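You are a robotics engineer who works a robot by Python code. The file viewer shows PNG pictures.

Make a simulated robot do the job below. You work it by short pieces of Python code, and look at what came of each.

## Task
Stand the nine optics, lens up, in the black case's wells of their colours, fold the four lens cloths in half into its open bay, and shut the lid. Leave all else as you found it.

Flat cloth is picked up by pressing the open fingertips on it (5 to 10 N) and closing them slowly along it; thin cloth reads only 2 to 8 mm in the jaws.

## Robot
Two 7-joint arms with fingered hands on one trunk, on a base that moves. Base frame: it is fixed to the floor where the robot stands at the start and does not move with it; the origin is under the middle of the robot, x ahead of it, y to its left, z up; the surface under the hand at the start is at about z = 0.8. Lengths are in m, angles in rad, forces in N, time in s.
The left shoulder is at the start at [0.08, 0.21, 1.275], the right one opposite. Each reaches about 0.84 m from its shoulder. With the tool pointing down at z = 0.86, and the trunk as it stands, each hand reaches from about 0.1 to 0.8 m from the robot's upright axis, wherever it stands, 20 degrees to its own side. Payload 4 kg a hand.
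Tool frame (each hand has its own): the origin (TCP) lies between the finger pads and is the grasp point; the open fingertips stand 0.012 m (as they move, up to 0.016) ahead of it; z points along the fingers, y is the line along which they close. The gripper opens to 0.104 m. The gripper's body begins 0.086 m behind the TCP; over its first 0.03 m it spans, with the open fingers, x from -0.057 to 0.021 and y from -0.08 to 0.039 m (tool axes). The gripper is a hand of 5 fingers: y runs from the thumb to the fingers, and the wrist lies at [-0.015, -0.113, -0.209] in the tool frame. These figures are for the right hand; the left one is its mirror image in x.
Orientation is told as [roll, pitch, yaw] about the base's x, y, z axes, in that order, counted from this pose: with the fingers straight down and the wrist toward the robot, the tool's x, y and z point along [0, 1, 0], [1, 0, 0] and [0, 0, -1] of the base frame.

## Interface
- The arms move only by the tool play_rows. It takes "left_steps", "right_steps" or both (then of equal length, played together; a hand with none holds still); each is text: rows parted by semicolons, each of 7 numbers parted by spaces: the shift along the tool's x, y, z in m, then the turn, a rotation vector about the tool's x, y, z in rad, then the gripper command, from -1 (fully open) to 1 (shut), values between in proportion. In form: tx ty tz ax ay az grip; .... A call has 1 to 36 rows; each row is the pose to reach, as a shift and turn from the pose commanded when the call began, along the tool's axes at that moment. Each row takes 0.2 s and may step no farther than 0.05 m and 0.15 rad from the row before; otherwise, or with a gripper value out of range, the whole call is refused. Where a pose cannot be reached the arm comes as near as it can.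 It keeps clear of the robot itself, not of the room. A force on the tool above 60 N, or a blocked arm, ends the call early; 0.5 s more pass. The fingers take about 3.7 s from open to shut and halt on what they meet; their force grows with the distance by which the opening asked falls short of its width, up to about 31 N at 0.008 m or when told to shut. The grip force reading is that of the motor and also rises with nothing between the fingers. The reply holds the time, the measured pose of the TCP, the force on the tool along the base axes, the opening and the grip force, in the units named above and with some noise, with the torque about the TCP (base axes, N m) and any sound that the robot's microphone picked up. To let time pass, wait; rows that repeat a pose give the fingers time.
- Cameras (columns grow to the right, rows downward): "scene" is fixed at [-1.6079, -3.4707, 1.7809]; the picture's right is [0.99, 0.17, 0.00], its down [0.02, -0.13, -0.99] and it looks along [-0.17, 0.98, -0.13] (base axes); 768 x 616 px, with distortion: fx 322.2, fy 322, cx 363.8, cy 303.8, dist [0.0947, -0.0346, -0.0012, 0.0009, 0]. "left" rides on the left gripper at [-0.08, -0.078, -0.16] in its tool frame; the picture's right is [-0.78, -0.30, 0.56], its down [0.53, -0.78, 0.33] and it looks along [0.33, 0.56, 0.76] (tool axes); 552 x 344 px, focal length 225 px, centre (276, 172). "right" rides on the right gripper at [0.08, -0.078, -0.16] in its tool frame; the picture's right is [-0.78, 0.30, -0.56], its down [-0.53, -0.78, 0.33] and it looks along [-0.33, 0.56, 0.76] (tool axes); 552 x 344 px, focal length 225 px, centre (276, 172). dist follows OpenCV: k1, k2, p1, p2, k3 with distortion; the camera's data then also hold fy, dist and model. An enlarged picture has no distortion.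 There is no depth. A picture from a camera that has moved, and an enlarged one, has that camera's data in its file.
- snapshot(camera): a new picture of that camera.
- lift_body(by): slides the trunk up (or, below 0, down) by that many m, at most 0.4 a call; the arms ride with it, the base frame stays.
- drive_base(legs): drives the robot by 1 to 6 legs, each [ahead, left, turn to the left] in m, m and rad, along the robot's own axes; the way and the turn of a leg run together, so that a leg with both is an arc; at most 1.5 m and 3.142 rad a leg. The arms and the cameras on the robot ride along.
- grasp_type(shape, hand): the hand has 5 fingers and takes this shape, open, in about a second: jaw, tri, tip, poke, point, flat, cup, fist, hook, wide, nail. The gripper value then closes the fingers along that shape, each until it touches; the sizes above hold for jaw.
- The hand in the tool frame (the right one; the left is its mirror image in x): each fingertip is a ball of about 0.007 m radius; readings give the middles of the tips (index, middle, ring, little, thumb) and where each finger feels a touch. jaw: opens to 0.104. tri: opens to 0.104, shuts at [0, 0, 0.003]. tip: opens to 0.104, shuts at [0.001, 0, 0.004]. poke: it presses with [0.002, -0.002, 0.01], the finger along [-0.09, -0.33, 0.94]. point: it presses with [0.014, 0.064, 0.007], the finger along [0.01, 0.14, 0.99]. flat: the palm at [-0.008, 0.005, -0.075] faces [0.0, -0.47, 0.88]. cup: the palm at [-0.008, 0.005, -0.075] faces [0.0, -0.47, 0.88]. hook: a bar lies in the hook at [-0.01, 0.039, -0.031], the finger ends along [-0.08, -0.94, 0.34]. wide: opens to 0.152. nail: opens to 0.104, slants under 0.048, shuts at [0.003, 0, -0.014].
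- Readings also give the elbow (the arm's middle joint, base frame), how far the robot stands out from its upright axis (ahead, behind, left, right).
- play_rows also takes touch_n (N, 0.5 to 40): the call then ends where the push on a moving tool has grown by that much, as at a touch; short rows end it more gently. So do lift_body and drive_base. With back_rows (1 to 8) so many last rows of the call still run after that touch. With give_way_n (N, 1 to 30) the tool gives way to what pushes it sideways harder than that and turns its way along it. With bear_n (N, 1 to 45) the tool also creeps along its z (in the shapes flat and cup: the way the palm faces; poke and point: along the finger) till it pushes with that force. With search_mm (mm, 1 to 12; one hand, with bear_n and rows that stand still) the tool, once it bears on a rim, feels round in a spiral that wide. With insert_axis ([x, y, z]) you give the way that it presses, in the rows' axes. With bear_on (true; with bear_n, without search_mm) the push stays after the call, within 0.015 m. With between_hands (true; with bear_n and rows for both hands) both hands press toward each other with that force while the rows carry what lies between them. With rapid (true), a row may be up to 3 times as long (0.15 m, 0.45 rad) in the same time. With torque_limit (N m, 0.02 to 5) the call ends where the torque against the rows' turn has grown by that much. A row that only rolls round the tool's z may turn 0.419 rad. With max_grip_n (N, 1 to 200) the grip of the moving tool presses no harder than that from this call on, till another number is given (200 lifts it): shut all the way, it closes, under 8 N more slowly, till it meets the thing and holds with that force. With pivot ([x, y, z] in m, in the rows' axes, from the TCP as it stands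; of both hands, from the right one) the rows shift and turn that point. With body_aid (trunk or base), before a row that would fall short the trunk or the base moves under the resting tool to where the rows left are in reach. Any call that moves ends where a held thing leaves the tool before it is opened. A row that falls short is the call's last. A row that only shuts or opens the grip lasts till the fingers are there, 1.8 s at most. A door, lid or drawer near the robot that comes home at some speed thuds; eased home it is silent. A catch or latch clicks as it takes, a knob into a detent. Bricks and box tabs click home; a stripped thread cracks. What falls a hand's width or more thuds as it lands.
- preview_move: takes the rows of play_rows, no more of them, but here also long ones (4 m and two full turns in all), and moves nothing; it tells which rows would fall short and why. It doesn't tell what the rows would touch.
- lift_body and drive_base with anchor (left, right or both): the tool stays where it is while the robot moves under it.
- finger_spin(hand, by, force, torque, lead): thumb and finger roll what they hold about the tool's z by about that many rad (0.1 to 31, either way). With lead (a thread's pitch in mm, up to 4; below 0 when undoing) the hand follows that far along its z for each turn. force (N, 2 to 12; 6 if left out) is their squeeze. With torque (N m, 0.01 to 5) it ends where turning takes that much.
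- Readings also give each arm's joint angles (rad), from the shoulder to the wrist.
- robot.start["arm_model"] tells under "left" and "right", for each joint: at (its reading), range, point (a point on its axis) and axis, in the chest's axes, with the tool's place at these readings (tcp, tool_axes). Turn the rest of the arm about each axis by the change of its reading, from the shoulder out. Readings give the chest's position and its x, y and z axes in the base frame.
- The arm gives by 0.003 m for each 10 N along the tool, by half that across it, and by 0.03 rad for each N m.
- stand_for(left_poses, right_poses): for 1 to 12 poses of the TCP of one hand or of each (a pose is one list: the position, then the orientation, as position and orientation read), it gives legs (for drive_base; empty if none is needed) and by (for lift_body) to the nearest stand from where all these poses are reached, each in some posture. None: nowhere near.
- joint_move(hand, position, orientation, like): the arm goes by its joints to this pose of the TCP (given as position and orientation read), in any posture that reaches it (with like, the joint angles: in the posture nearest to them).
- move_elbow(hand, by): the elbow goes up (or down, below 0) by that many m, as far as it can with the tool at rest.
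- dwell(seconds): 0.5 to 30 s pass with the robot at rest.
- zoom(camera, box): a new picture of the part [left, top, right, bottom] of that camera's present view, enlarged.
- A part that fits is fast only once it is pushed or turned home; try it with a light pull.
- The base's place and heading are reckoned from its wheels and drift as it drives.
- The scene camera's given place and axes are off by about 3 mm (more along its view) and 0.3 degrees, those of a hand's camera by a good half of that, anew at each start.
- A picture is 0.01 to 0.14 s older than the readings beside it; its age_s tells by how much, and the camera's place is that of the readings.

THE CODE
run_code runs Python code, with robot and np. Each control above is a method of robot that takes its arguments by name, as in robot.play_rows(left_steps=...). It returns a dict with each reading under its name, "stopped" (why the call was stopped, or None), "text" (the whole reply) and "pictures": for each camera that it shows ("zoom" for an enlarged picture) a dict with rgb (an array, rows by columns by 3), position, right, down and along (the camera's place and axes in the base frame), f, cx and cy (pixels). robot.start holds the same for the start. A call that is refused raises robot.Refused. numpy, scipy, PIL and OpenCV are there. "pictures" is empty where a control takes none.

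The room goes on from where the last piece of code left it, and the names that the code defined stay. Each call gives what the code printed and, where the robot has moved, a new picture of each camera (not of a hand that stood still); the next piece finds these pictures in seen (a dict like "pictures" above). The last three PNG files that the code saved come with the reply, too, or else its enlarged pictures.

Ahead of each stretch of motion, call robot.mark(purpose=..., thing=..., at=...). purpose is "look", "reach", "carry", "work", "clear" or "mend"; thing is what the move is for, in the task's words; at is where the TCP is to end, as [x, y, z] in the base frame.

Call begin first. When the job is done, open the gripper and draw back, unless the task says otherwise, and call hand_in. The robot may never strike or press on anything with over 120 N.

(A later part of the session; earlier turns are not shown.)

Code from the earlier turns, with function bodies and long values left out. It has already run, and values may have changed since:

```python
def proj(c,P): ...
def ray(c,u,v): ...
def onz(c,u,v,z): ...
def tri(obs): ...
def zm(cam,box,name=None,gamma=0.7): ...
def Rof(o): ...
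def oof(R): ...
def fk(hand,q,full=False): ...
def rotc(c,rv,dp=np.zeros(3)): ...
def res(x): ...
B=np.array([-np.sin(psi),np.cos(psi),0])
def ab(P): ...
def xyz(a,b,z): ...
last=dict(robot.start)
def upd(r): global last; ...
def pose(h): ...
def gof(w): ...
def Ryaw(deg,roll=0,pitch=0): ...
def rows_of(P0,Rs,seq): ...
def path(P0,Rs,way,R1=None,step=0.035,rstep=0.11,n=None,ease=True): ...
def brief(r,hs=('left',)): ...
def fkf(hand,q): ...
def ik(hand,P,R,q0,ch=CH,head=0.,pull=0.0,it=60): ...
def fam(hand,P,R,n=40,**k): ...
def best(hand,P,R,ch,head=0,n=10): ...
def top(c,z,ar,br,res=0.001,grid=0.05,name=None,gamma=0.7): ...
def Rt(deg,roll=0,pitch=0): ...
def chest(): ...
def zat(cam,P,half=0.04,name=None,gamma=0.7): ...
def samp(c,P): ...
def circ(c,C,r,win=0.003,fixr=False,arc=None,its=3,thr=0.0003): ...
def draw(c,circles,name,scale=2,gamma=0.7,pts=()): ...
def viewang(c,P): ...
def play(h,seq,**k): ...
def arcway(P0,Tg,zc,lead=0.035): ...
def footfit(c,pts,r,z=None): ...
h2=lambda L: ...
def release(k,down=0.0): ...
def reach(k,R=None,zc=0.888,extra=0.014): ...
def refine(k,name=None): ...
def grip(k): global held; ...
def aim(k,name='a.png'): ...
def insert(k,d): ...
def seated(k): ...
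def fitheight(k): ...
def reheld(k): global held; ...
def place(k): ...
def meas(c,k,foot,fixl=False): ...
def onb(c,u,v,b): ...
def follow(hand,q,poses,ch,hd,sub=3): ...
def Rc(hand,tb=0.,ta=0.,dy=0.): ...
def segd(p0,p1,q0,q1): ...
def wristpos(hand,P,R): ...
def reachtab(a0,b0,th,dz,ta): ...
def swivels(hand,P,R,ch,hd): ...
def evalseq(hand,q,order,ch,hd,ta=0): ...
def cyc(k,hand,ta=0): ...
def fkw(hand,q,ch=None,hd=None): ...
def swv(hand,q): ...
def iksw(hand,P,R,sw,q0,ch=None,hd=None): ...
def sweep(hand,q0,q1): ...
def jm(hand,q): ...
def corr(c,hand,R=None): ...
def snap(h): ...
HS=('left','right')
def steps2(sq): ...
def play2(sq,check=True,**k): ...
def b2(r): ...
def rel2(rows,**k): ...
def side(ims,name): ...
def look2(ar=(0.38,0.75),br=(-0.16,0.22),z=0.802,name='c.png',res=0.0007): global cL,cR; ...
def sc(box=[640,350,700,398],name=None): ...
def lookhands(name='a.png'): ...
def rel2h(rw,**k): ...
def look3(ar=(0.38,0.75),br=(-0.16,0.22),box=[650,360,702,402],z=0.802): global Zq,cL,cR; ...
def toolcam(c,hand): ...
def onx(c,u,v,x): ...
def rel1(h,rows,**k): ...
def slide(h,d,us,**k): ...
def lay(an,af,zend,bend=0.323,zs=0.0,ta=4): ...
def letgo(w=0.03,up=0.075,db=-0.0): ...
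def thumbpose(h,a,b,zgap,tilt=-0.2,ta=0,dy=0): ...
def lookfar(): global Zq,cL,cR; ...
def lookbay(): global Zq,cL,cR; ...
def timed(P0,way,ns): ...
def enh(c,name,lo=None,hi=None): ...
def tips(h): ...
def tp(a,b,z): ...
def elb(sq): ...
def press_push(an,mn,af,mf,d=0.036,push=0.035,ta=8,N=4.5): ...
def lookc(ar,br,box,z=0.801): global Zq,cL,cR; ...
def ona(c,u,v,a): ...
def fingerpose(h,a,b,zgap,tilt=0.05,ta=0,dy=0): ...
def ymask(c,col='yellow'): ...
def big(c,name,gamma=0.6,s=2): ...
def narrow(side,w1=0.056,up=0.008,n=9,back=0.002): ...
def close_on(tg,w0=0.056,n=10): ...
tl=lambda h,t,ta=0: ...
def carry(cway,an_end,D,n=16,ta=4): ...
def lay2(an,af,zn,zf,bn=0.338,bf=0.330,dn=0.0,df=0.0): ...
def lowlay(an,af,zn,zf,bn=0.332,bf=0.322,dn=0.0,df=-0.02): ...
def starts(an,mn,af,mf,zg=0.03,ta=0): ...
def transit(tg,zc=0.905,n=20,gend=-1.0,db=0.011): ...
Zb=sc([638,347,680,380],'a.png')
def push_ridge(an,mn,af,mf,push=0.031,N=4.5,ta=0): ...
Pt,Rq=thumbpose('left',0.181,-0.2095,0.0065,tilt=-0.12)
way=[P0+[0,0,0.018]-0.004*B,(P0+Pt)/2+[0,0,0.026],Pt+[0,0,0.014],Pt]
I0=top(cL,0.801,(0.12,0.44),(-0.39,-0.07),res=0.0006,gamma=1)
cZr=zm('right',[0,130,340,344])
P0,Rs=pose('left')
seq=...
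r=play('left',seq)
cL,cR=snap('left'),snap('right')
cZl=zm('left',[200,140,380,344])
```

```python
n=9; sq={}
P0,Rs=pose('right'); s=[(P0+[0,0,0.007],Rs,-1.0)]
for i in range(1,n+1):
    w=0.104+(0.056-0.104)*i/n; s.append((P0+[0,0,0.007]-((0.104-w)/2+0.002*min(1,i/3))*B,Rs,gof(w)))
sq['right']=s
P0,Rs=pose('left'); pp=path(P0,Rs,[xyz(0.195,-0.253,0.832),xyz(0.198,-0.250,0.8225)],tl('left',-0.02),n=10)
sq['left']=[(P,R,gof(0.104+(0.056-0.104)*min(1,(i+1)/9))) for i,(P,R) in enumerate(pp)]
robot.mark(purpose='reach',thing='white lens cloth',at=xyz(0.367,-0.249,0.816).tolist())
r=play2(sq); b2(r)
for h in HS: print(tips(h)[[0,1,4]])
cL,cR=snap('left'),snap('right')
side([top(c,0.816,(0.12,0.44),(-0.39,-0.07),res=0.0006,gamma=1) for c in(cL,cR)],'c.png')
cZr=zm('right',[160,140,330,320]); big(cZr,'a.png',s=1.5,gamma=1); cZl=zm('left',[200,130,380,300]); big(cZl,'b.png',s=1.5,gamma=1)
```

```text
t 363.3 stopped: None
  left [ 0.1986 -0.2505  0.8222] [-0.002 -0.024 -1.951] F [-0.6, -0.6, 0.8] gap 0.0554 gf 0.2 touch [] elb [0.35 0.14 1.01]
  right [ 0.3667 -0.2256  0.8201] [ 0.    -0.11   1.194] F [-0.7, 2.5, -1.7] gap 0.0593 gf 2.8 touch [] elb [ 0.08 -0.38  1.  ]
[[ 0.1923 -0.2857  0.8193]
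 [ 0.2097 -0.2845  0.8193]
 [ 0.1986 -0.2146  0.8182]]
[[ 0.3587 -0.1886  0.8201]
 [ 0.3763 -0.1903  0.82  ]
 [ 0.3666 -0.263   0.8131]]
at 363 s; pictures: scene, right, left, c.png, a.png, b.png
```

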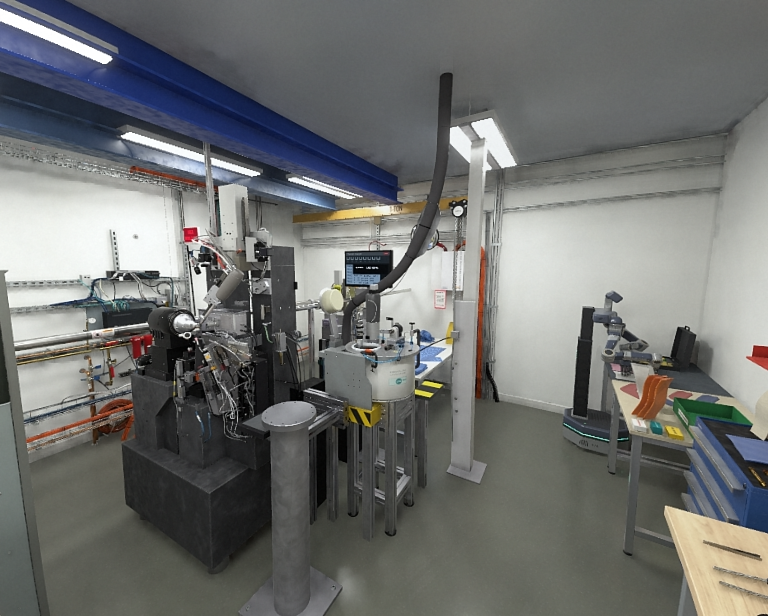

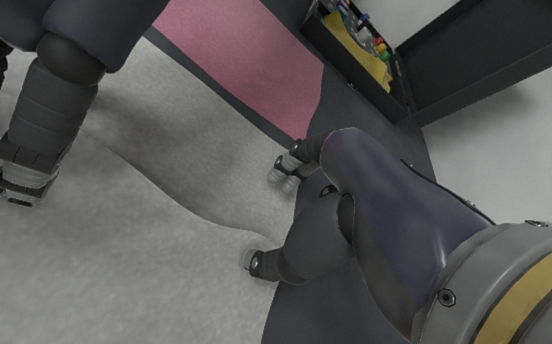

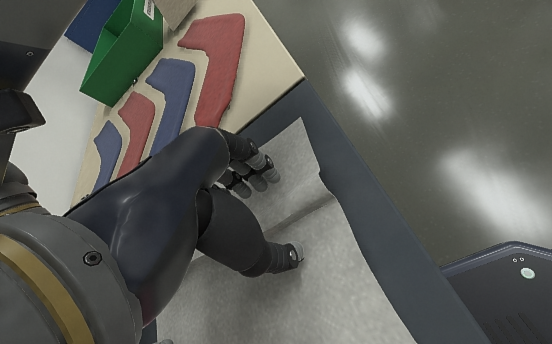

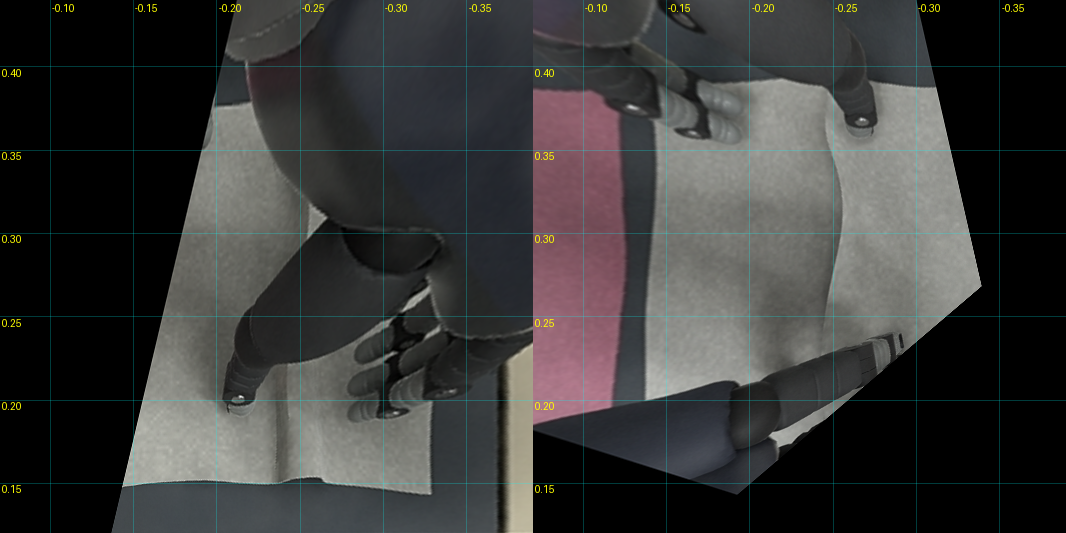

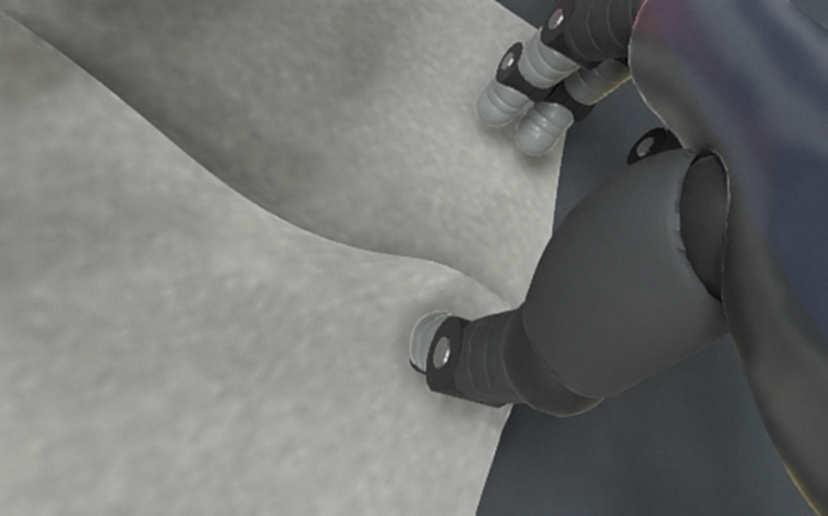

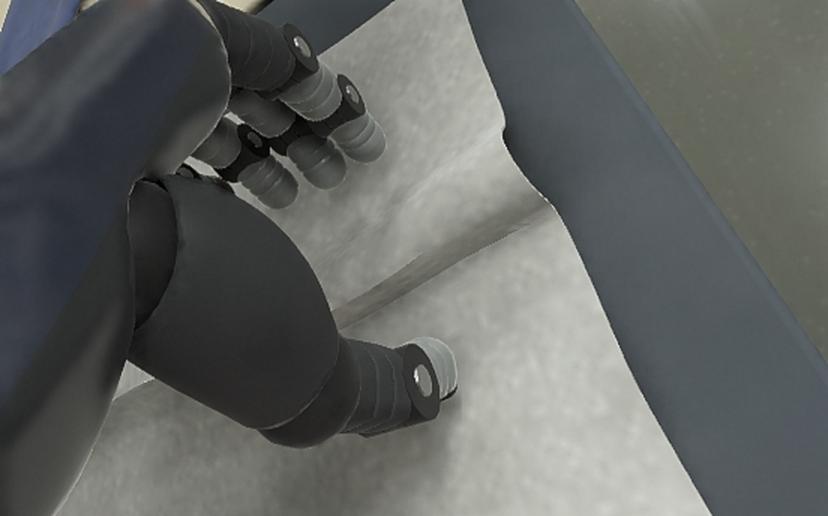

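```python
robot.mark(purpose='reach',thing='white lens cloth',at=xyz(0.367,-0.250,0.8165).tolist())
r=close_on({'left':(xyz(0.1975,-0.2515,0.8175),tl('left',-0.01)),'right':(xyz(0.367,-0.250,0.8167),tl('right',-0.01,0))}); b2(r)
print(last['left_fingertips'],last['right_fingertips'])
cZr=zm('right',[160,140,330,320]); cZl=zm('left',[200,130,380,300])
side([draw(cZl,[],None,1,gamma=1),draw(cZr,[],None,1,gamma=1)],'a.png')
sq={h:[(pose(h)[0]+[0,0,z],pose(h)[1],1.0) for z in (0.006,0.016,0.028,0.04)] for h in HS}
robot.mark(purpose='carry',thing='white lens cloth',at=sq['right'][-1][0].tolist())
r=play2(sq); b2(r)
cL,cR=snap('left'),snap('right'); Zq=sc([612,360,642,384],'b.png')
side([top(c,0.801,(0.12,0.44),(-0.39,-0.07),res=0.0006,gamma=1) for c in(cL,cR)],'c.png')
```

```text
t 367.4 stopped: stopped in row 13 (right hand): the force on the tool passed its limit at 81 N (the readings are from after the stop); the commanded pose is now the measured one
  left [ 0.1985 -0.2518  0.8195] [-0.002 -0.01  -1.951] F [1.19, -0.52, 0.37] gap 0.0016 gf 31.3 touch [] elb [0.35 0.14 1.01]
  right [ 0.3662 -0.2495  0.8173] [-0.003 -0.016  1.192] F [-2.78, 1.8, -0.92] gap 0.0012 gf 30.8 touch [] elb [ 0.08 -0.39  1.01]
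[[-0.0062, 0.0102, 0.0046], [0.0108, 0.0078, 0.0029], [0.0281, 0.0018, 0.0012], [0.0427, 0.0036, -0.0121], [-0.0009, -0.0046, 0.0011]] [[0.01, 0.0125, 0.0047], [-0.0106, 0.0004, 0.0], [-0.0258, -0.0041, -0.0664], [-0.0368, -0.0049, -0.0695], [0.0044, 0.0015, 0.0007]]
t 368.6 stopped: None
  left [ 0.1986 -0.2516  0.8591] [ 0.    -0.012 -1.951] F [-1.2, -1.3, -1.9] gap 0.0004 gf 31.2 touch [] elb [0.35 0.13 1.03]
  right [ 0.3652 -0.2494  0.8571] [-0.004 -0.016  1.194] F [-0.8, 1.2, -1.9] gap 0.0012 gf 31.0 touch [] elb [ 0.08 -0.4   1.02]
at 369 s; hardest force stop 81 N; pictures: scene, right, left, a.png, b.png, c.png
```

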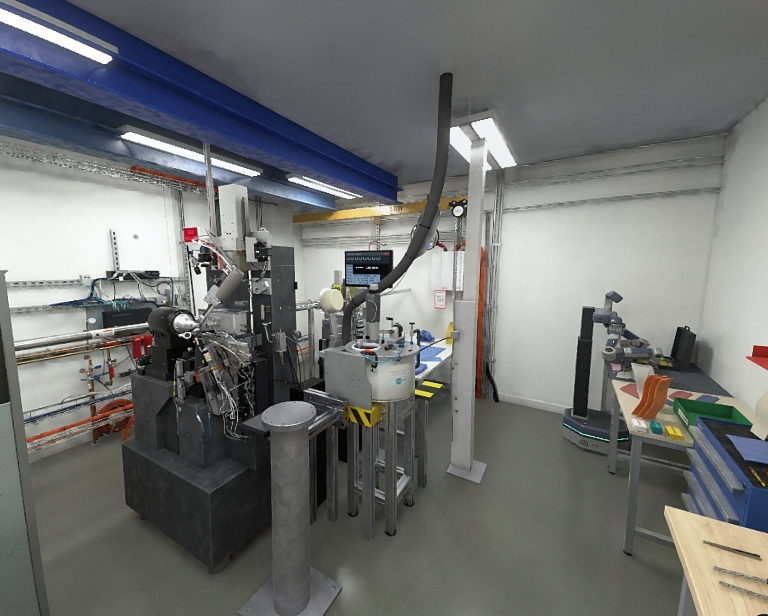

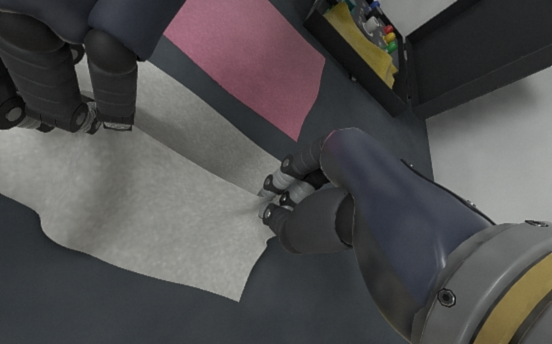

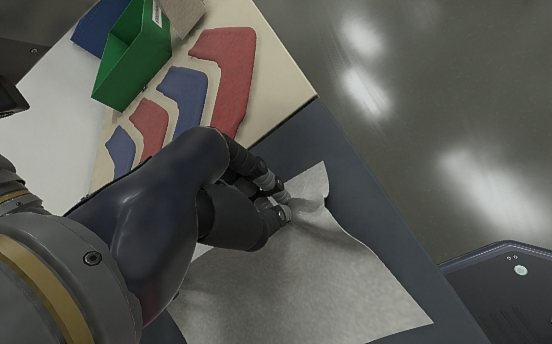

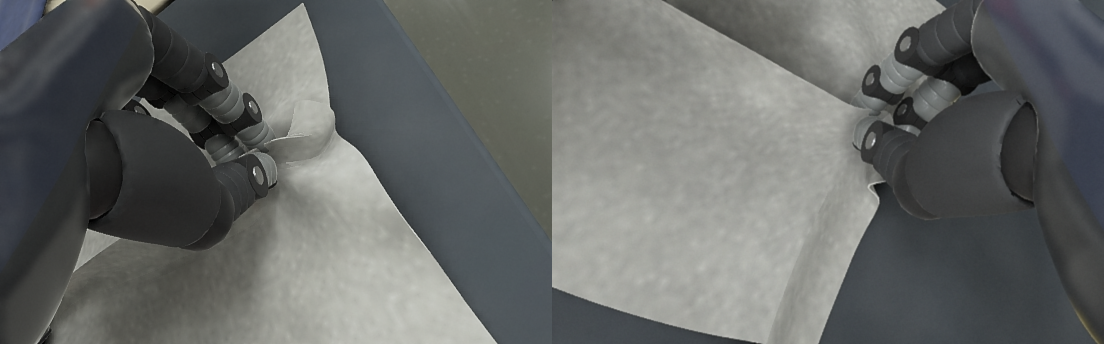

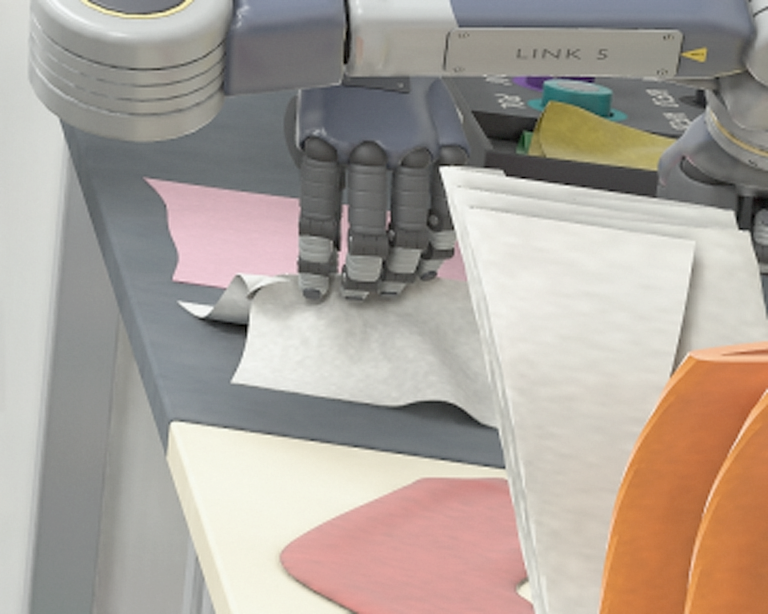

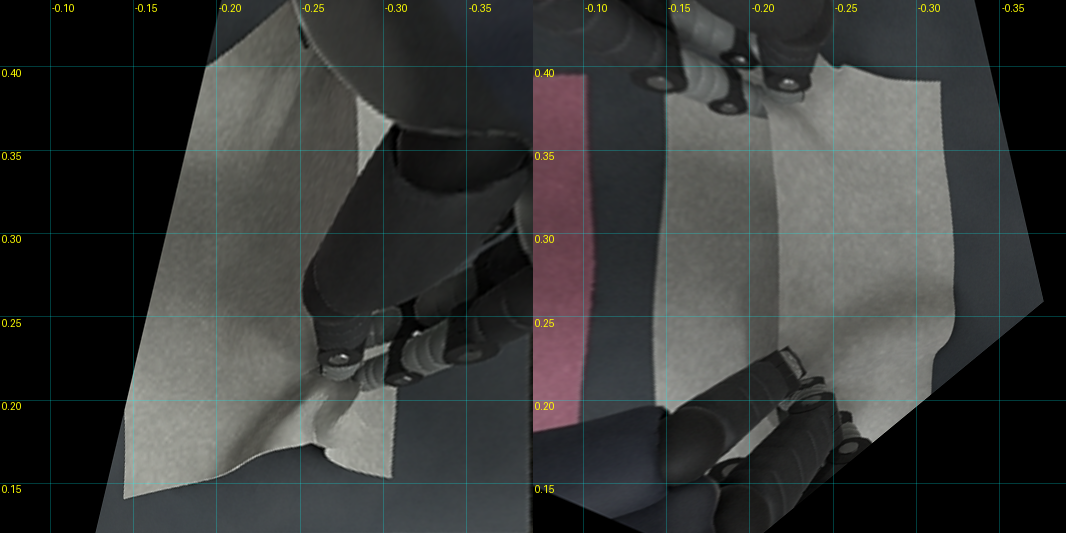

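```python
Pn,Pf=pose('left')[0],pose('right')[0]; D=np.linalg.norm(Pf-Pn); print(D)
sq=carry([xyz(0.290,-0.243,0.93),xyz(0.35,-0.195,0.988),xyz(0.455,-0.03,0.992),xyz(0.484,0.10,0.985)],0.40,D+0.001,n=17,ta=4)
elb(sq)
robot.mark(purpose='carry',thing='white lens cloth',at=xyz(0.567,0.32,0.85).tolist())
r=play2(sq); b2(r)
cZr=zm('right',[0,60,340,300]); big(cZr,'a.png',s=1.5,gamma=0.8)
Zq=sc([640,343,688,382],'b.png'); cZl=zm('left',[170,110,420,344]); big(cZl,'c.png',s=1.5,gamma=0.7)
```

```text
0.16671571611578795
left err 0.0002 elbow min z 1.01 end [0.32 0.43 1.01] q [ 0.66  0.99 -1.08  2.02  1.45 -1.61 -0.38]
right err 0.0002 elbow min z 1.024 end [ 0.41 -0.26  1.13] q [ 0.3   1.42 -1.32  1.28  1.7  -1.21 -0.69]
left hand would fall short: row 2, 3, 4, 5 (row 2: the arm would meet the other arm; short by 0.012 m and 0.0 rad; another posture of the arm reaches the last pose; with body_aid the robot looks for a place from which the rows are in reach)
left fingertips at the last pose, as now bent (base frame): [[0.398, -0.06, 0.979], [0.416, -0.066, 0.98], [0.434, -0.065, 0.983], [0.447, -0.072, 0.996], [0.408, -0.049, 0.983]]
right fingertips at the last pose, as now bent (base frame): [[0.561, -0.102, 0.978], [0.574, -0.121, 0.985], [0.583, -0.128, 1.051], [0.594, -0.133, 1.056], [0.561, -0.114, 0.984]]
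Traceback (most recent call last):
  File "code131", line 5, in <module>
    r=play2(sq); b2(r)
  File "code49", line 8, in play2
    if 'fall short' in pv: print(pv); raise RuntimeError('falls short')
                                      ^^^^^^^^^^^^^^^^^^^^^^^^^^^^^^^^^
RuntimeError: falls short
at 369 s; pictures: scene
```

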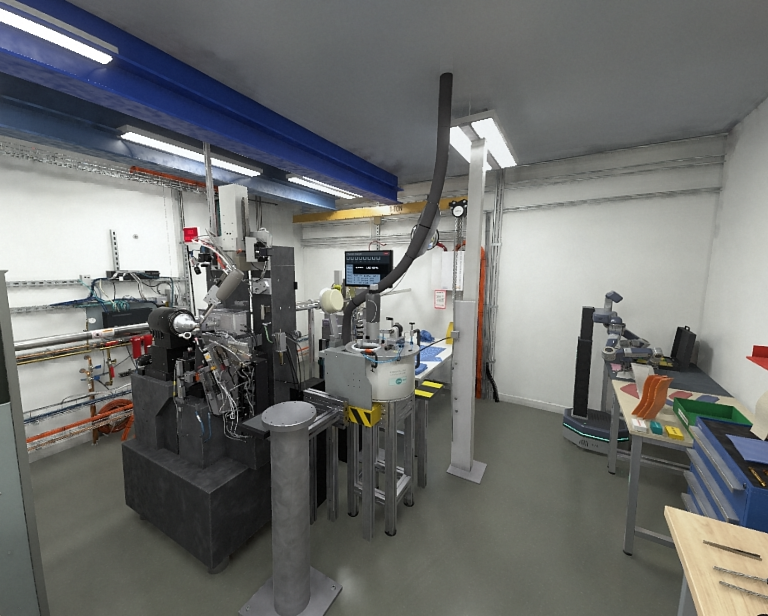

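```python
ok=None
for way in ([xyz(0.32,-0.247,0.89),xyz(0.385,-0.235,0.945),xyz(0.445,-0.17,0.988),xyz(0.478,-0.02,0.992),xyz(0.484,0.10,0.985)],
            [xyz(0.335,-0.247,0.88),xyz(0.41,-0.24,0.93),xyz(0.47,-0.19,0.985),xyz(0.484,-0.02,0.992),xyz(0.484,0.10,0.985)],
            [xyz(0.35,-0.247,0.868),xyz(0.44,-0.245,0.92),xyz(0.49,-0.19,0.985),xyz(0.486,-0.02,0.992),xyz(0.484,0.10,0.985)]):
    sq=carry(way,0.40,D+0.001,n=18,ta=4)
    pv=robot.preview_move(**steps2(sq))['text']; print(pv.split('\n')[0])
    if 'fall short' not in pv: ok=sq; break
if ok:
    elb(sq)
    r=play2(sq); b2(r)
    cZr=zm('right',[0,60,340,300]); big(cZr,'a.png',s=1.5,gamma=0.8)
    Zq=sc([640,343,688,382],'b.png'); cZl=zm('left',[170,110,420,344]); big(cZl,'c.png',s=1.5,gamma=0.7)
```

```text
every row is in reach
left err 0.0002 elbow min z 1.016 end [0.32 0.44 1.02] q [ 0.67  1.02 -1.1   2.02  1.46 -1.59 -0.38]
right err 0.0002 elbow min z 1.023 end [ 0.41 -0.26  1.13] q [ 0.3   1.42 -1.31  1.28  1.69 -1.22 -0.69]
t 372.9 stopped: None
  left [0.3999 0.1019 0.9847] [ 0.002  0.    -1.949] F [2.3, 0.4, -0.3] gap 0.0 gf 31.0 touch [] elb [0.32 0.44 1.02]
  right [0.5689 0.1008 0.9843] [-0.066  0.002  1.19 ] F [-1.8, 1.4, -1.3] gap 0.0012 gf 31.2 touch [] elb [ 0.41 -0.26  1.13]
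at 374 s; pictures: scene, right, left, a.png, b.png, c.png
```

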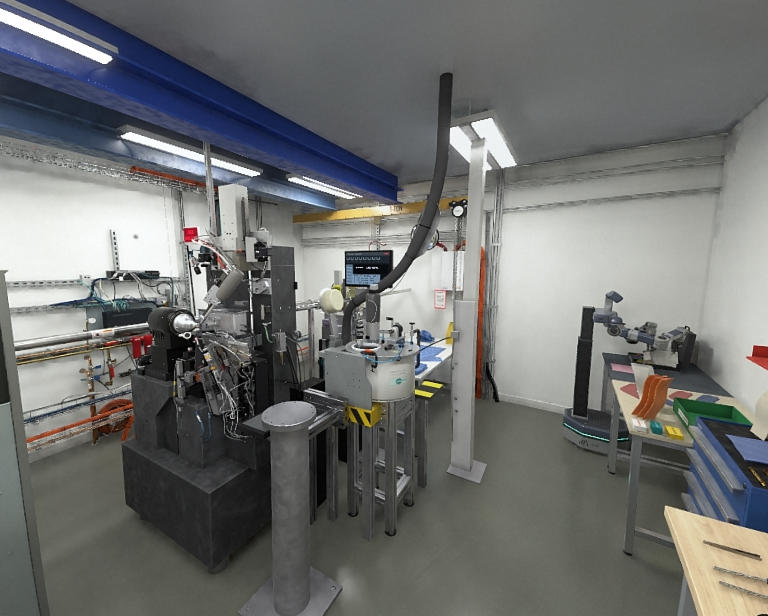

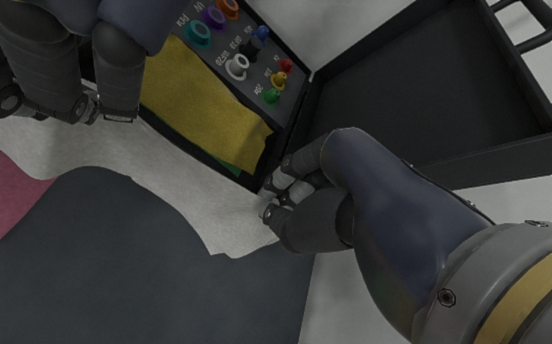

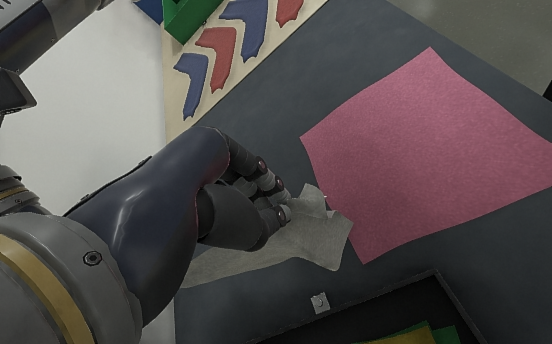

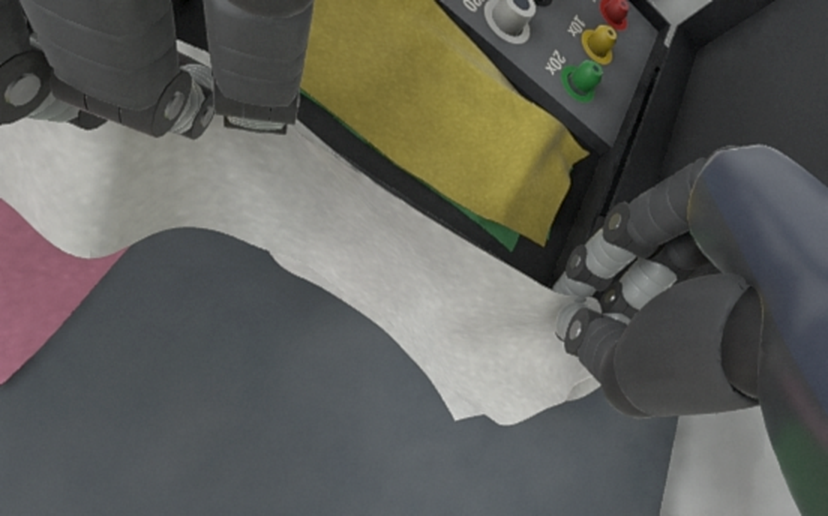

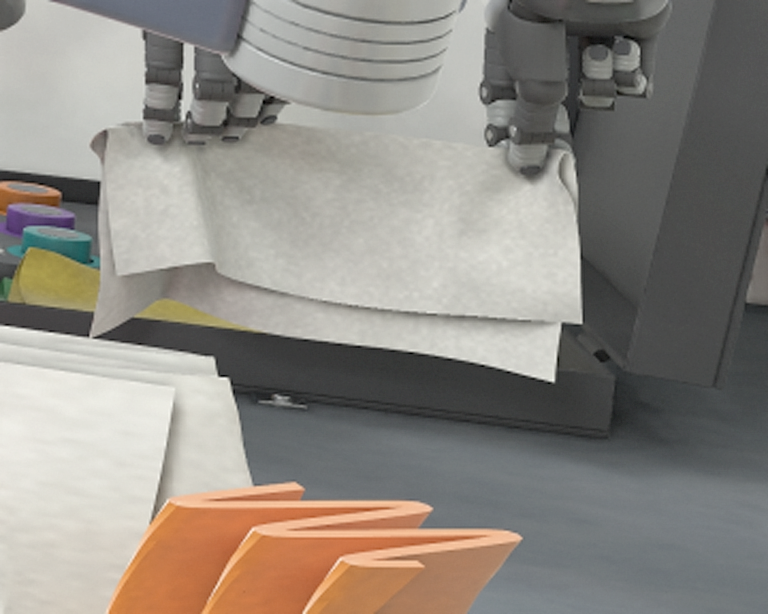

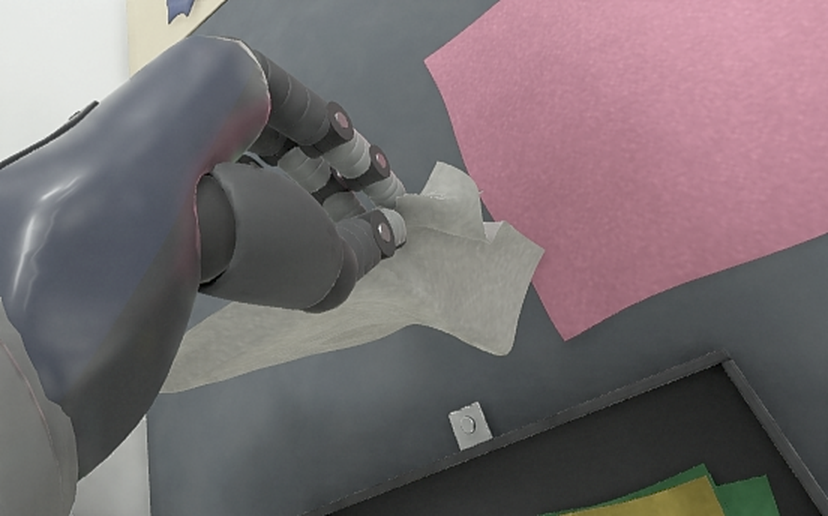

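```python
cl=corr(cZl,'left'); cr=corr(cZr,'right')
for nm,obs in dict(botnear=[(cl,543/1.5,250/1.5),(Zq,91,337)],botfar=[(cr,455/1.5,420/1.5),(Zq,556,381)]).items():
    P,e=tri(obs); print(nm,np.round(ab(P),3),np.round(e,4))
for nm,(u,v) in dict(topnear=(118,274),topfar=(582,324),foldfar=(572,150),foldnear=(98,135),topmid=(340,303),botmid=(340,347)).items():
    print(nm,[np.round(onb(Zq,u,v,b),3) for b in (0.08,0.10)])
for nm,(u,v) in dict(ynear=(98,233),ymid=(220,270),yfar=(480,279),yend=(562,302)).items(): print(nm,np.round(onb(Zb,u,v,0.335),3))
cR=snap('right'); cL=snap('left'); side([top(c,0.815,(0.31,0.66),(0.16,0.40),res=0.0005,gamma=0.55) for c in (cL,cR)],'a.png')
```

```text
botnear [0.376 0.103 0.845] [0.0025 0.0025]
botfar [0.585 0.073 0.86 ] [0.0027 0.0027]
topnear [array([0.385, 0.08 , 0.892]), array([0.388, 0.1  , 0.887])]
topfar [array([0.598, 0.08 , 0.895]), array([0.602, 0.1  , 0.89 ])]
foldfar [array([0.584, 0.08 , 0.998]), array([0.588, 0.1  , 0.994])]
foldnear [array([0.368, 0.08 , 0.977]), array([0.371, 0.1  , 0.973])]
topmid [array([0.489, 0.08 , 0.89 ]), array([0.492, 0.1  , 0.886])]
botmid [array([0.491, 0.08 , 0.863]), array([0.495, 0.1  , 0.859])]
ynear [0.377 0.335 0.844]
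ymid [0.44  0.335 0.829]
yfar [0.568 0.335 0.843]
yend [0.608 0.335 0.834]
at 378 s; pictures: a.png
```

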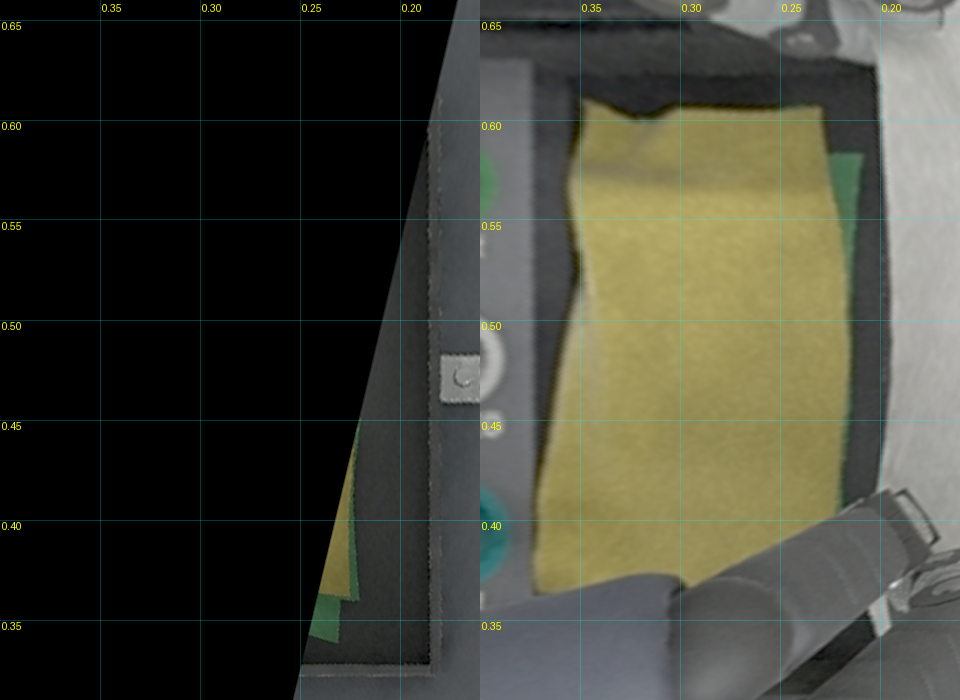

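```python
an,af=0.400,0.5675
ways={'left':[xyz(an,0.175,0.985),xyz(an,0.203,0.962),xyz(an,0.240,0.932),xyz(an,0.218,0.906)],
      'right':[xyz(af,0.175,0.975),xyz(af,0.208,0.950),xyz(af,0.243,0.922),xyz(af,0.226,0.902)]}
sq={h:[(P,pose(h)[1],1.0) for P in timed(pose(h)[0],ways[h],[4,6,9,12])] for h in HS}
print([round(float(np.linalg.norm(l[0]-r[0])),4) for l,r in zip(sq['left'],sq['right'])])
robot.mark(purpose='carry',thing='white lens cloth',at=xyz(af,0.30,0.85).tolist())
r=play2(sq); b2(r)
cZ=zm('right',[0,60,340,300]); big(cZ,'a.png',s=1.5,gamma=0.8)
Zq=sc([638,347,680,380],'b.png'); cL,cR=snap('left'),snap('right')
side([top(c,0.815,(0.32,0.66),(0.14,0.38),res=0.0005,gamma=0.7) for c in(cL,cR)],'c.png')
```

```text
[0.1685, 0.1681, 0.1678, 0.1678, 0.1679, 0.168, 0.168, 0.1679, 0.1678, 0.1677, 0.1677, 0.1677]
t 380.9 stopped: None
  left [0.3989 0.2181 0.9052] [ 0.002  0.002 -1.949] F [0.8, 0.6, -0.9] gap 0.0 gf 31.0 touch [] elb [0.19 0.48 0.97]
  right [0.5667 0.2267 0.9015] [-0.066  0.     1.192] F [-3.5, 0.1, -1.6] gap 0.0012 gf 31.0 touch [] elb [ 0.42 -0.15  1.1 ]
at 382 s; pictures: scene, right, left, a.png, b.png, c.png
```

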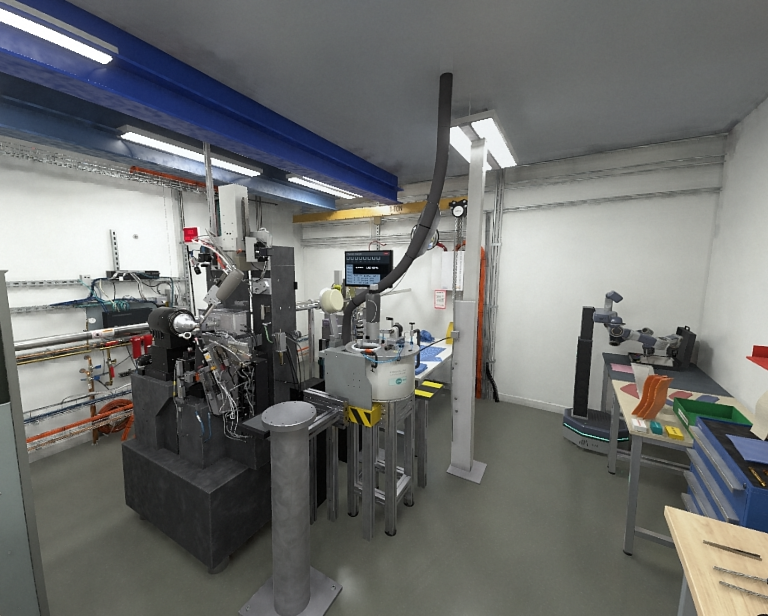

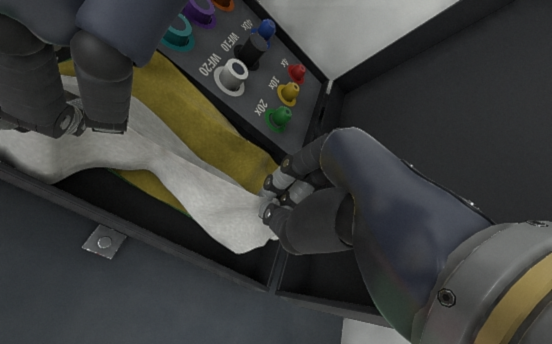

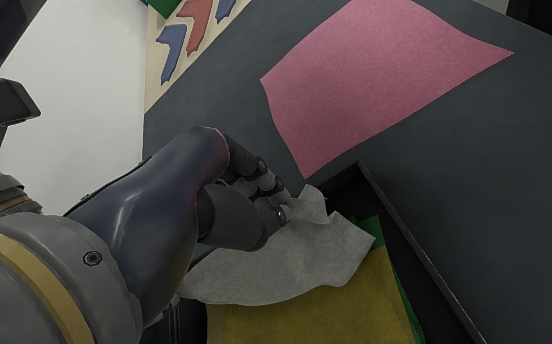

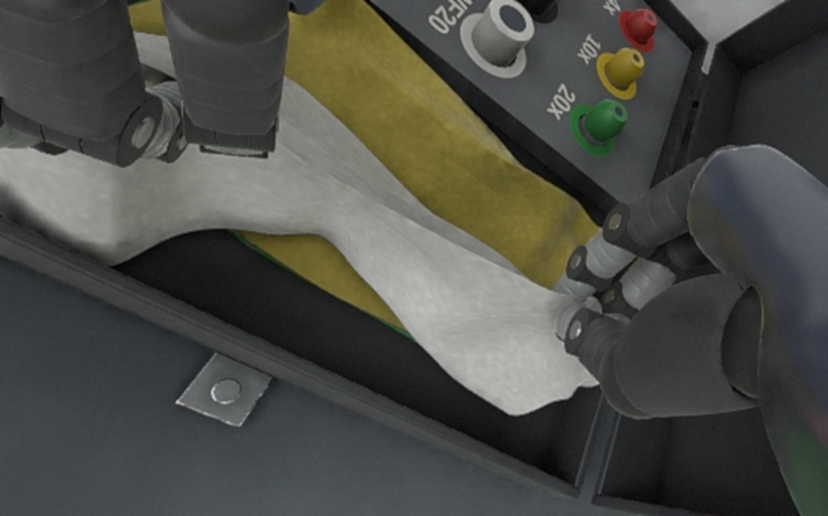

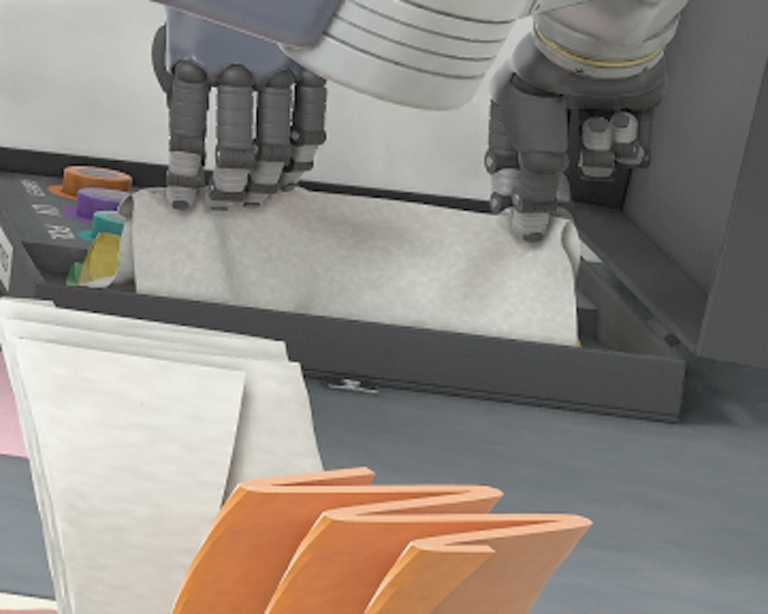

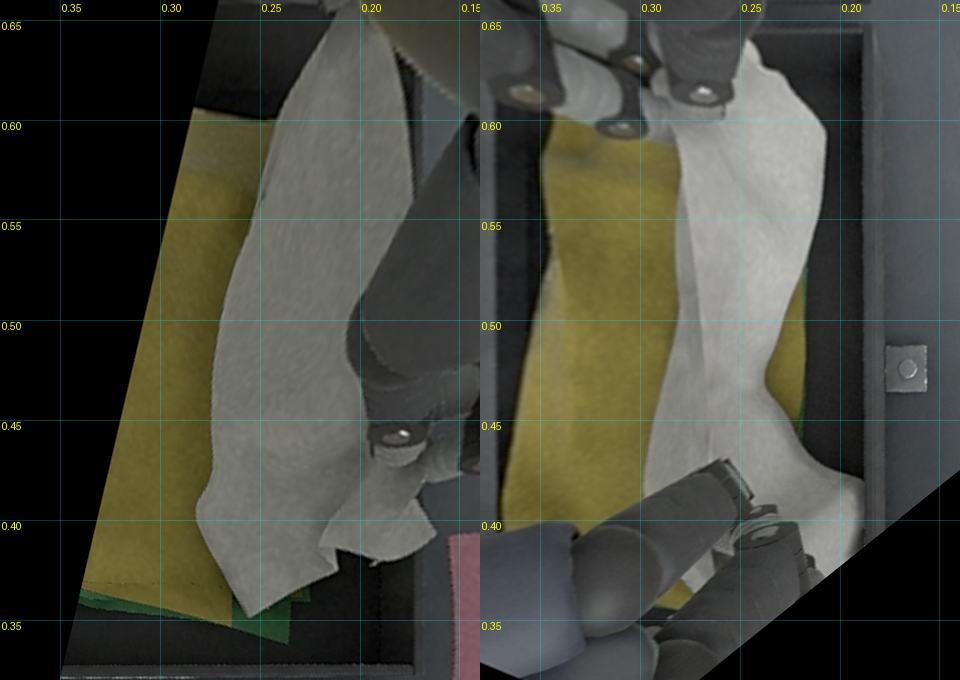

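```python
cZl=zm('left',[290,180,410,290]); big(cZl,'a.png',s=2,gamma=0.55)
cZl2=zm('left',[160,250,330,330]); big(cZl2,'b.png',s=2,gamma=0.55)
Zq=sc([640,356,656,368],'c.png')
```

```text
at 387 s; pictures: a.png, b.png, c.png
```

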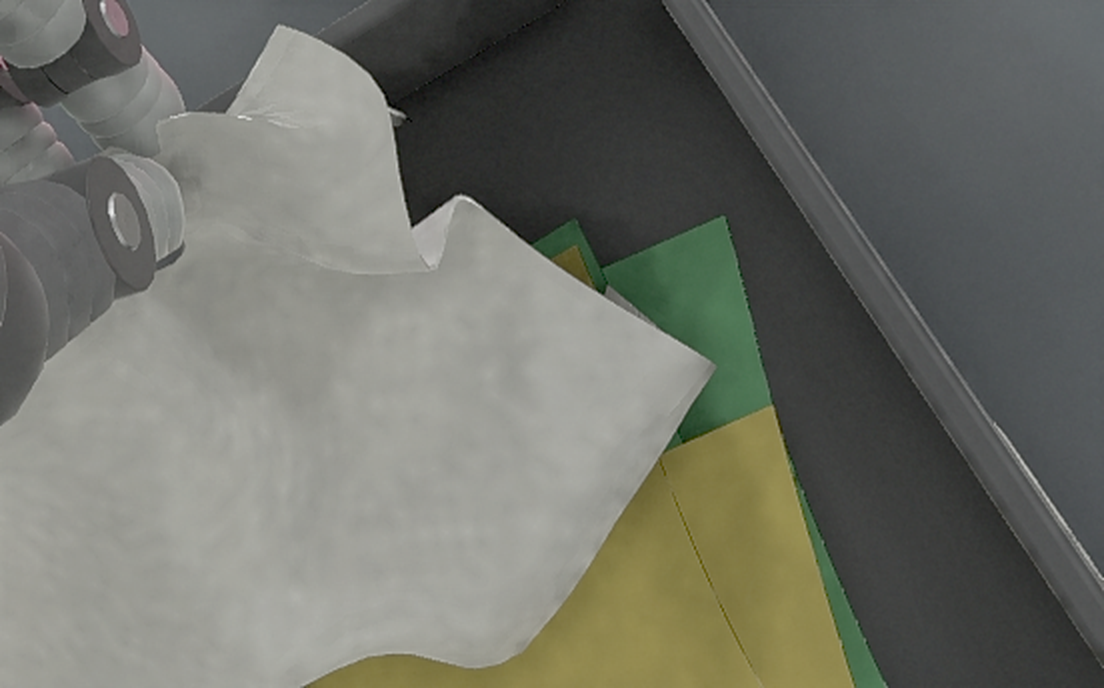

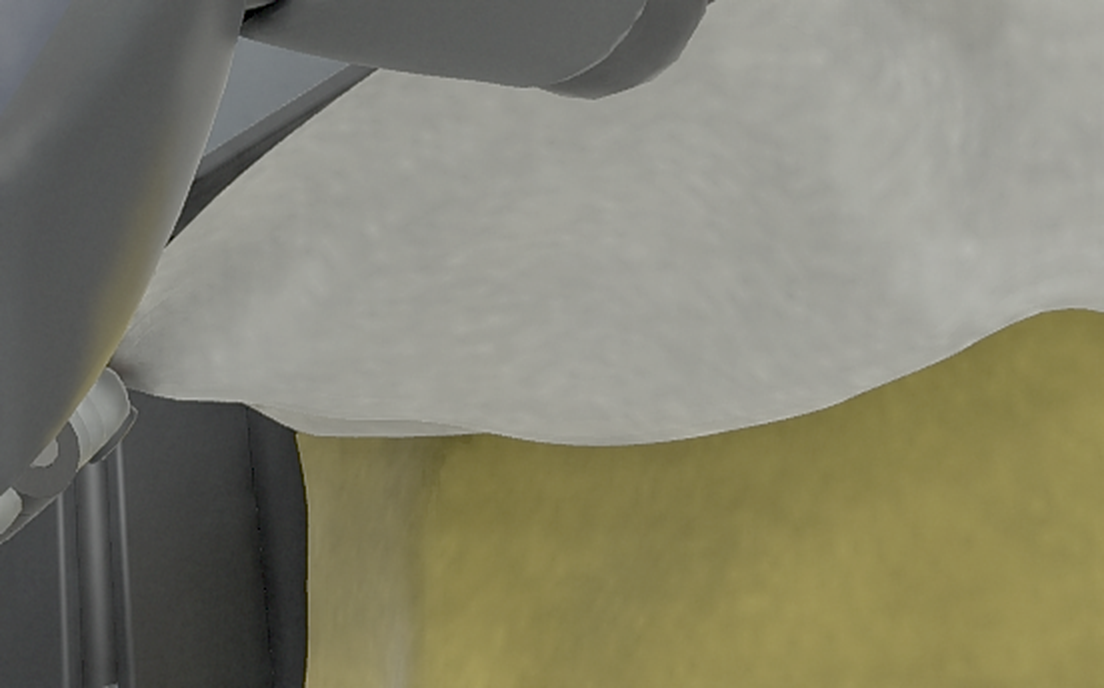

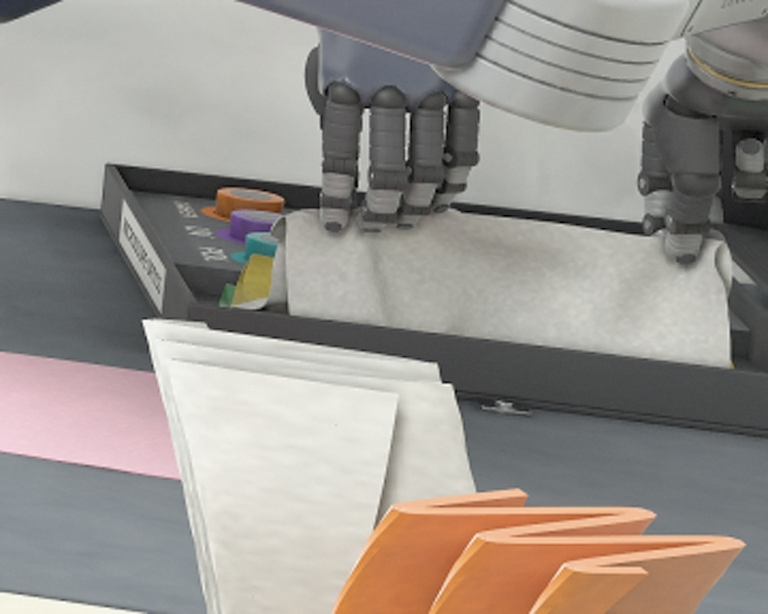

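```python
ways={'left':[xyz(an-0.003,0.247,0.903),xyz(an-0.006,0.283,0.878),xyz(an-0.008,0.312,0.852)],
      'right':[xyz(af-0.003,0.252,0.898),xyz(af-0.005,0.285,0.875),xyz(af-0.007,0.312,0.852)]}
sq={h:[(P,pose(h)[1],1.0) for P in timed(pose(h)[0],ways[h],[3,6,9])] for h in HS}
elb(sq)
r=play2(sq); b2(r)
cZ=zm('right',[0,80,340,344]); big(cZ,'a.png',s=1.5,gamma=0.8)
Zq=sc([638,347,680,380],'b.png'); cL,cR=snap('left'),snap('right')
side([top(c,0.818,(0.32,0.66),(0.16,0.40),res=0.0005,gamma=0.7) for c in(cL,cR)],'c.png')
```

```text
left err 0.0002 elbow min z 0.96 end [0.13 0.47 0.96] q [ 1.53  0.75 -1.42  1.83  1.43 -1.73 -1.29]
right err 0.0002 elbow min z 1.091 end [ 0.4  -0.06  1.09] q [-0.4   1.28 -1.34  0.58  1.62 -0.91 -0.79]
t 393.0 stopped: None
  left [0.392  0.3119 0.8516] [ 0.002 -0.002 -1.949] F [1.3, -0.8, 0.7] gap 0.0 gf 30.9 touch [] elb [0.13 0.47 0.96]
  right [0.5606 0.3124 0.8519] [-0.066  0.002  1.192] F [-2.0, 1.3, -0.1] gap 0.0012 gf 31.8 touch [] elb [ 0.41 -0.06  1.09]
at 394 s; pictures: scene, right, left, a.png, b.png, c.png
```

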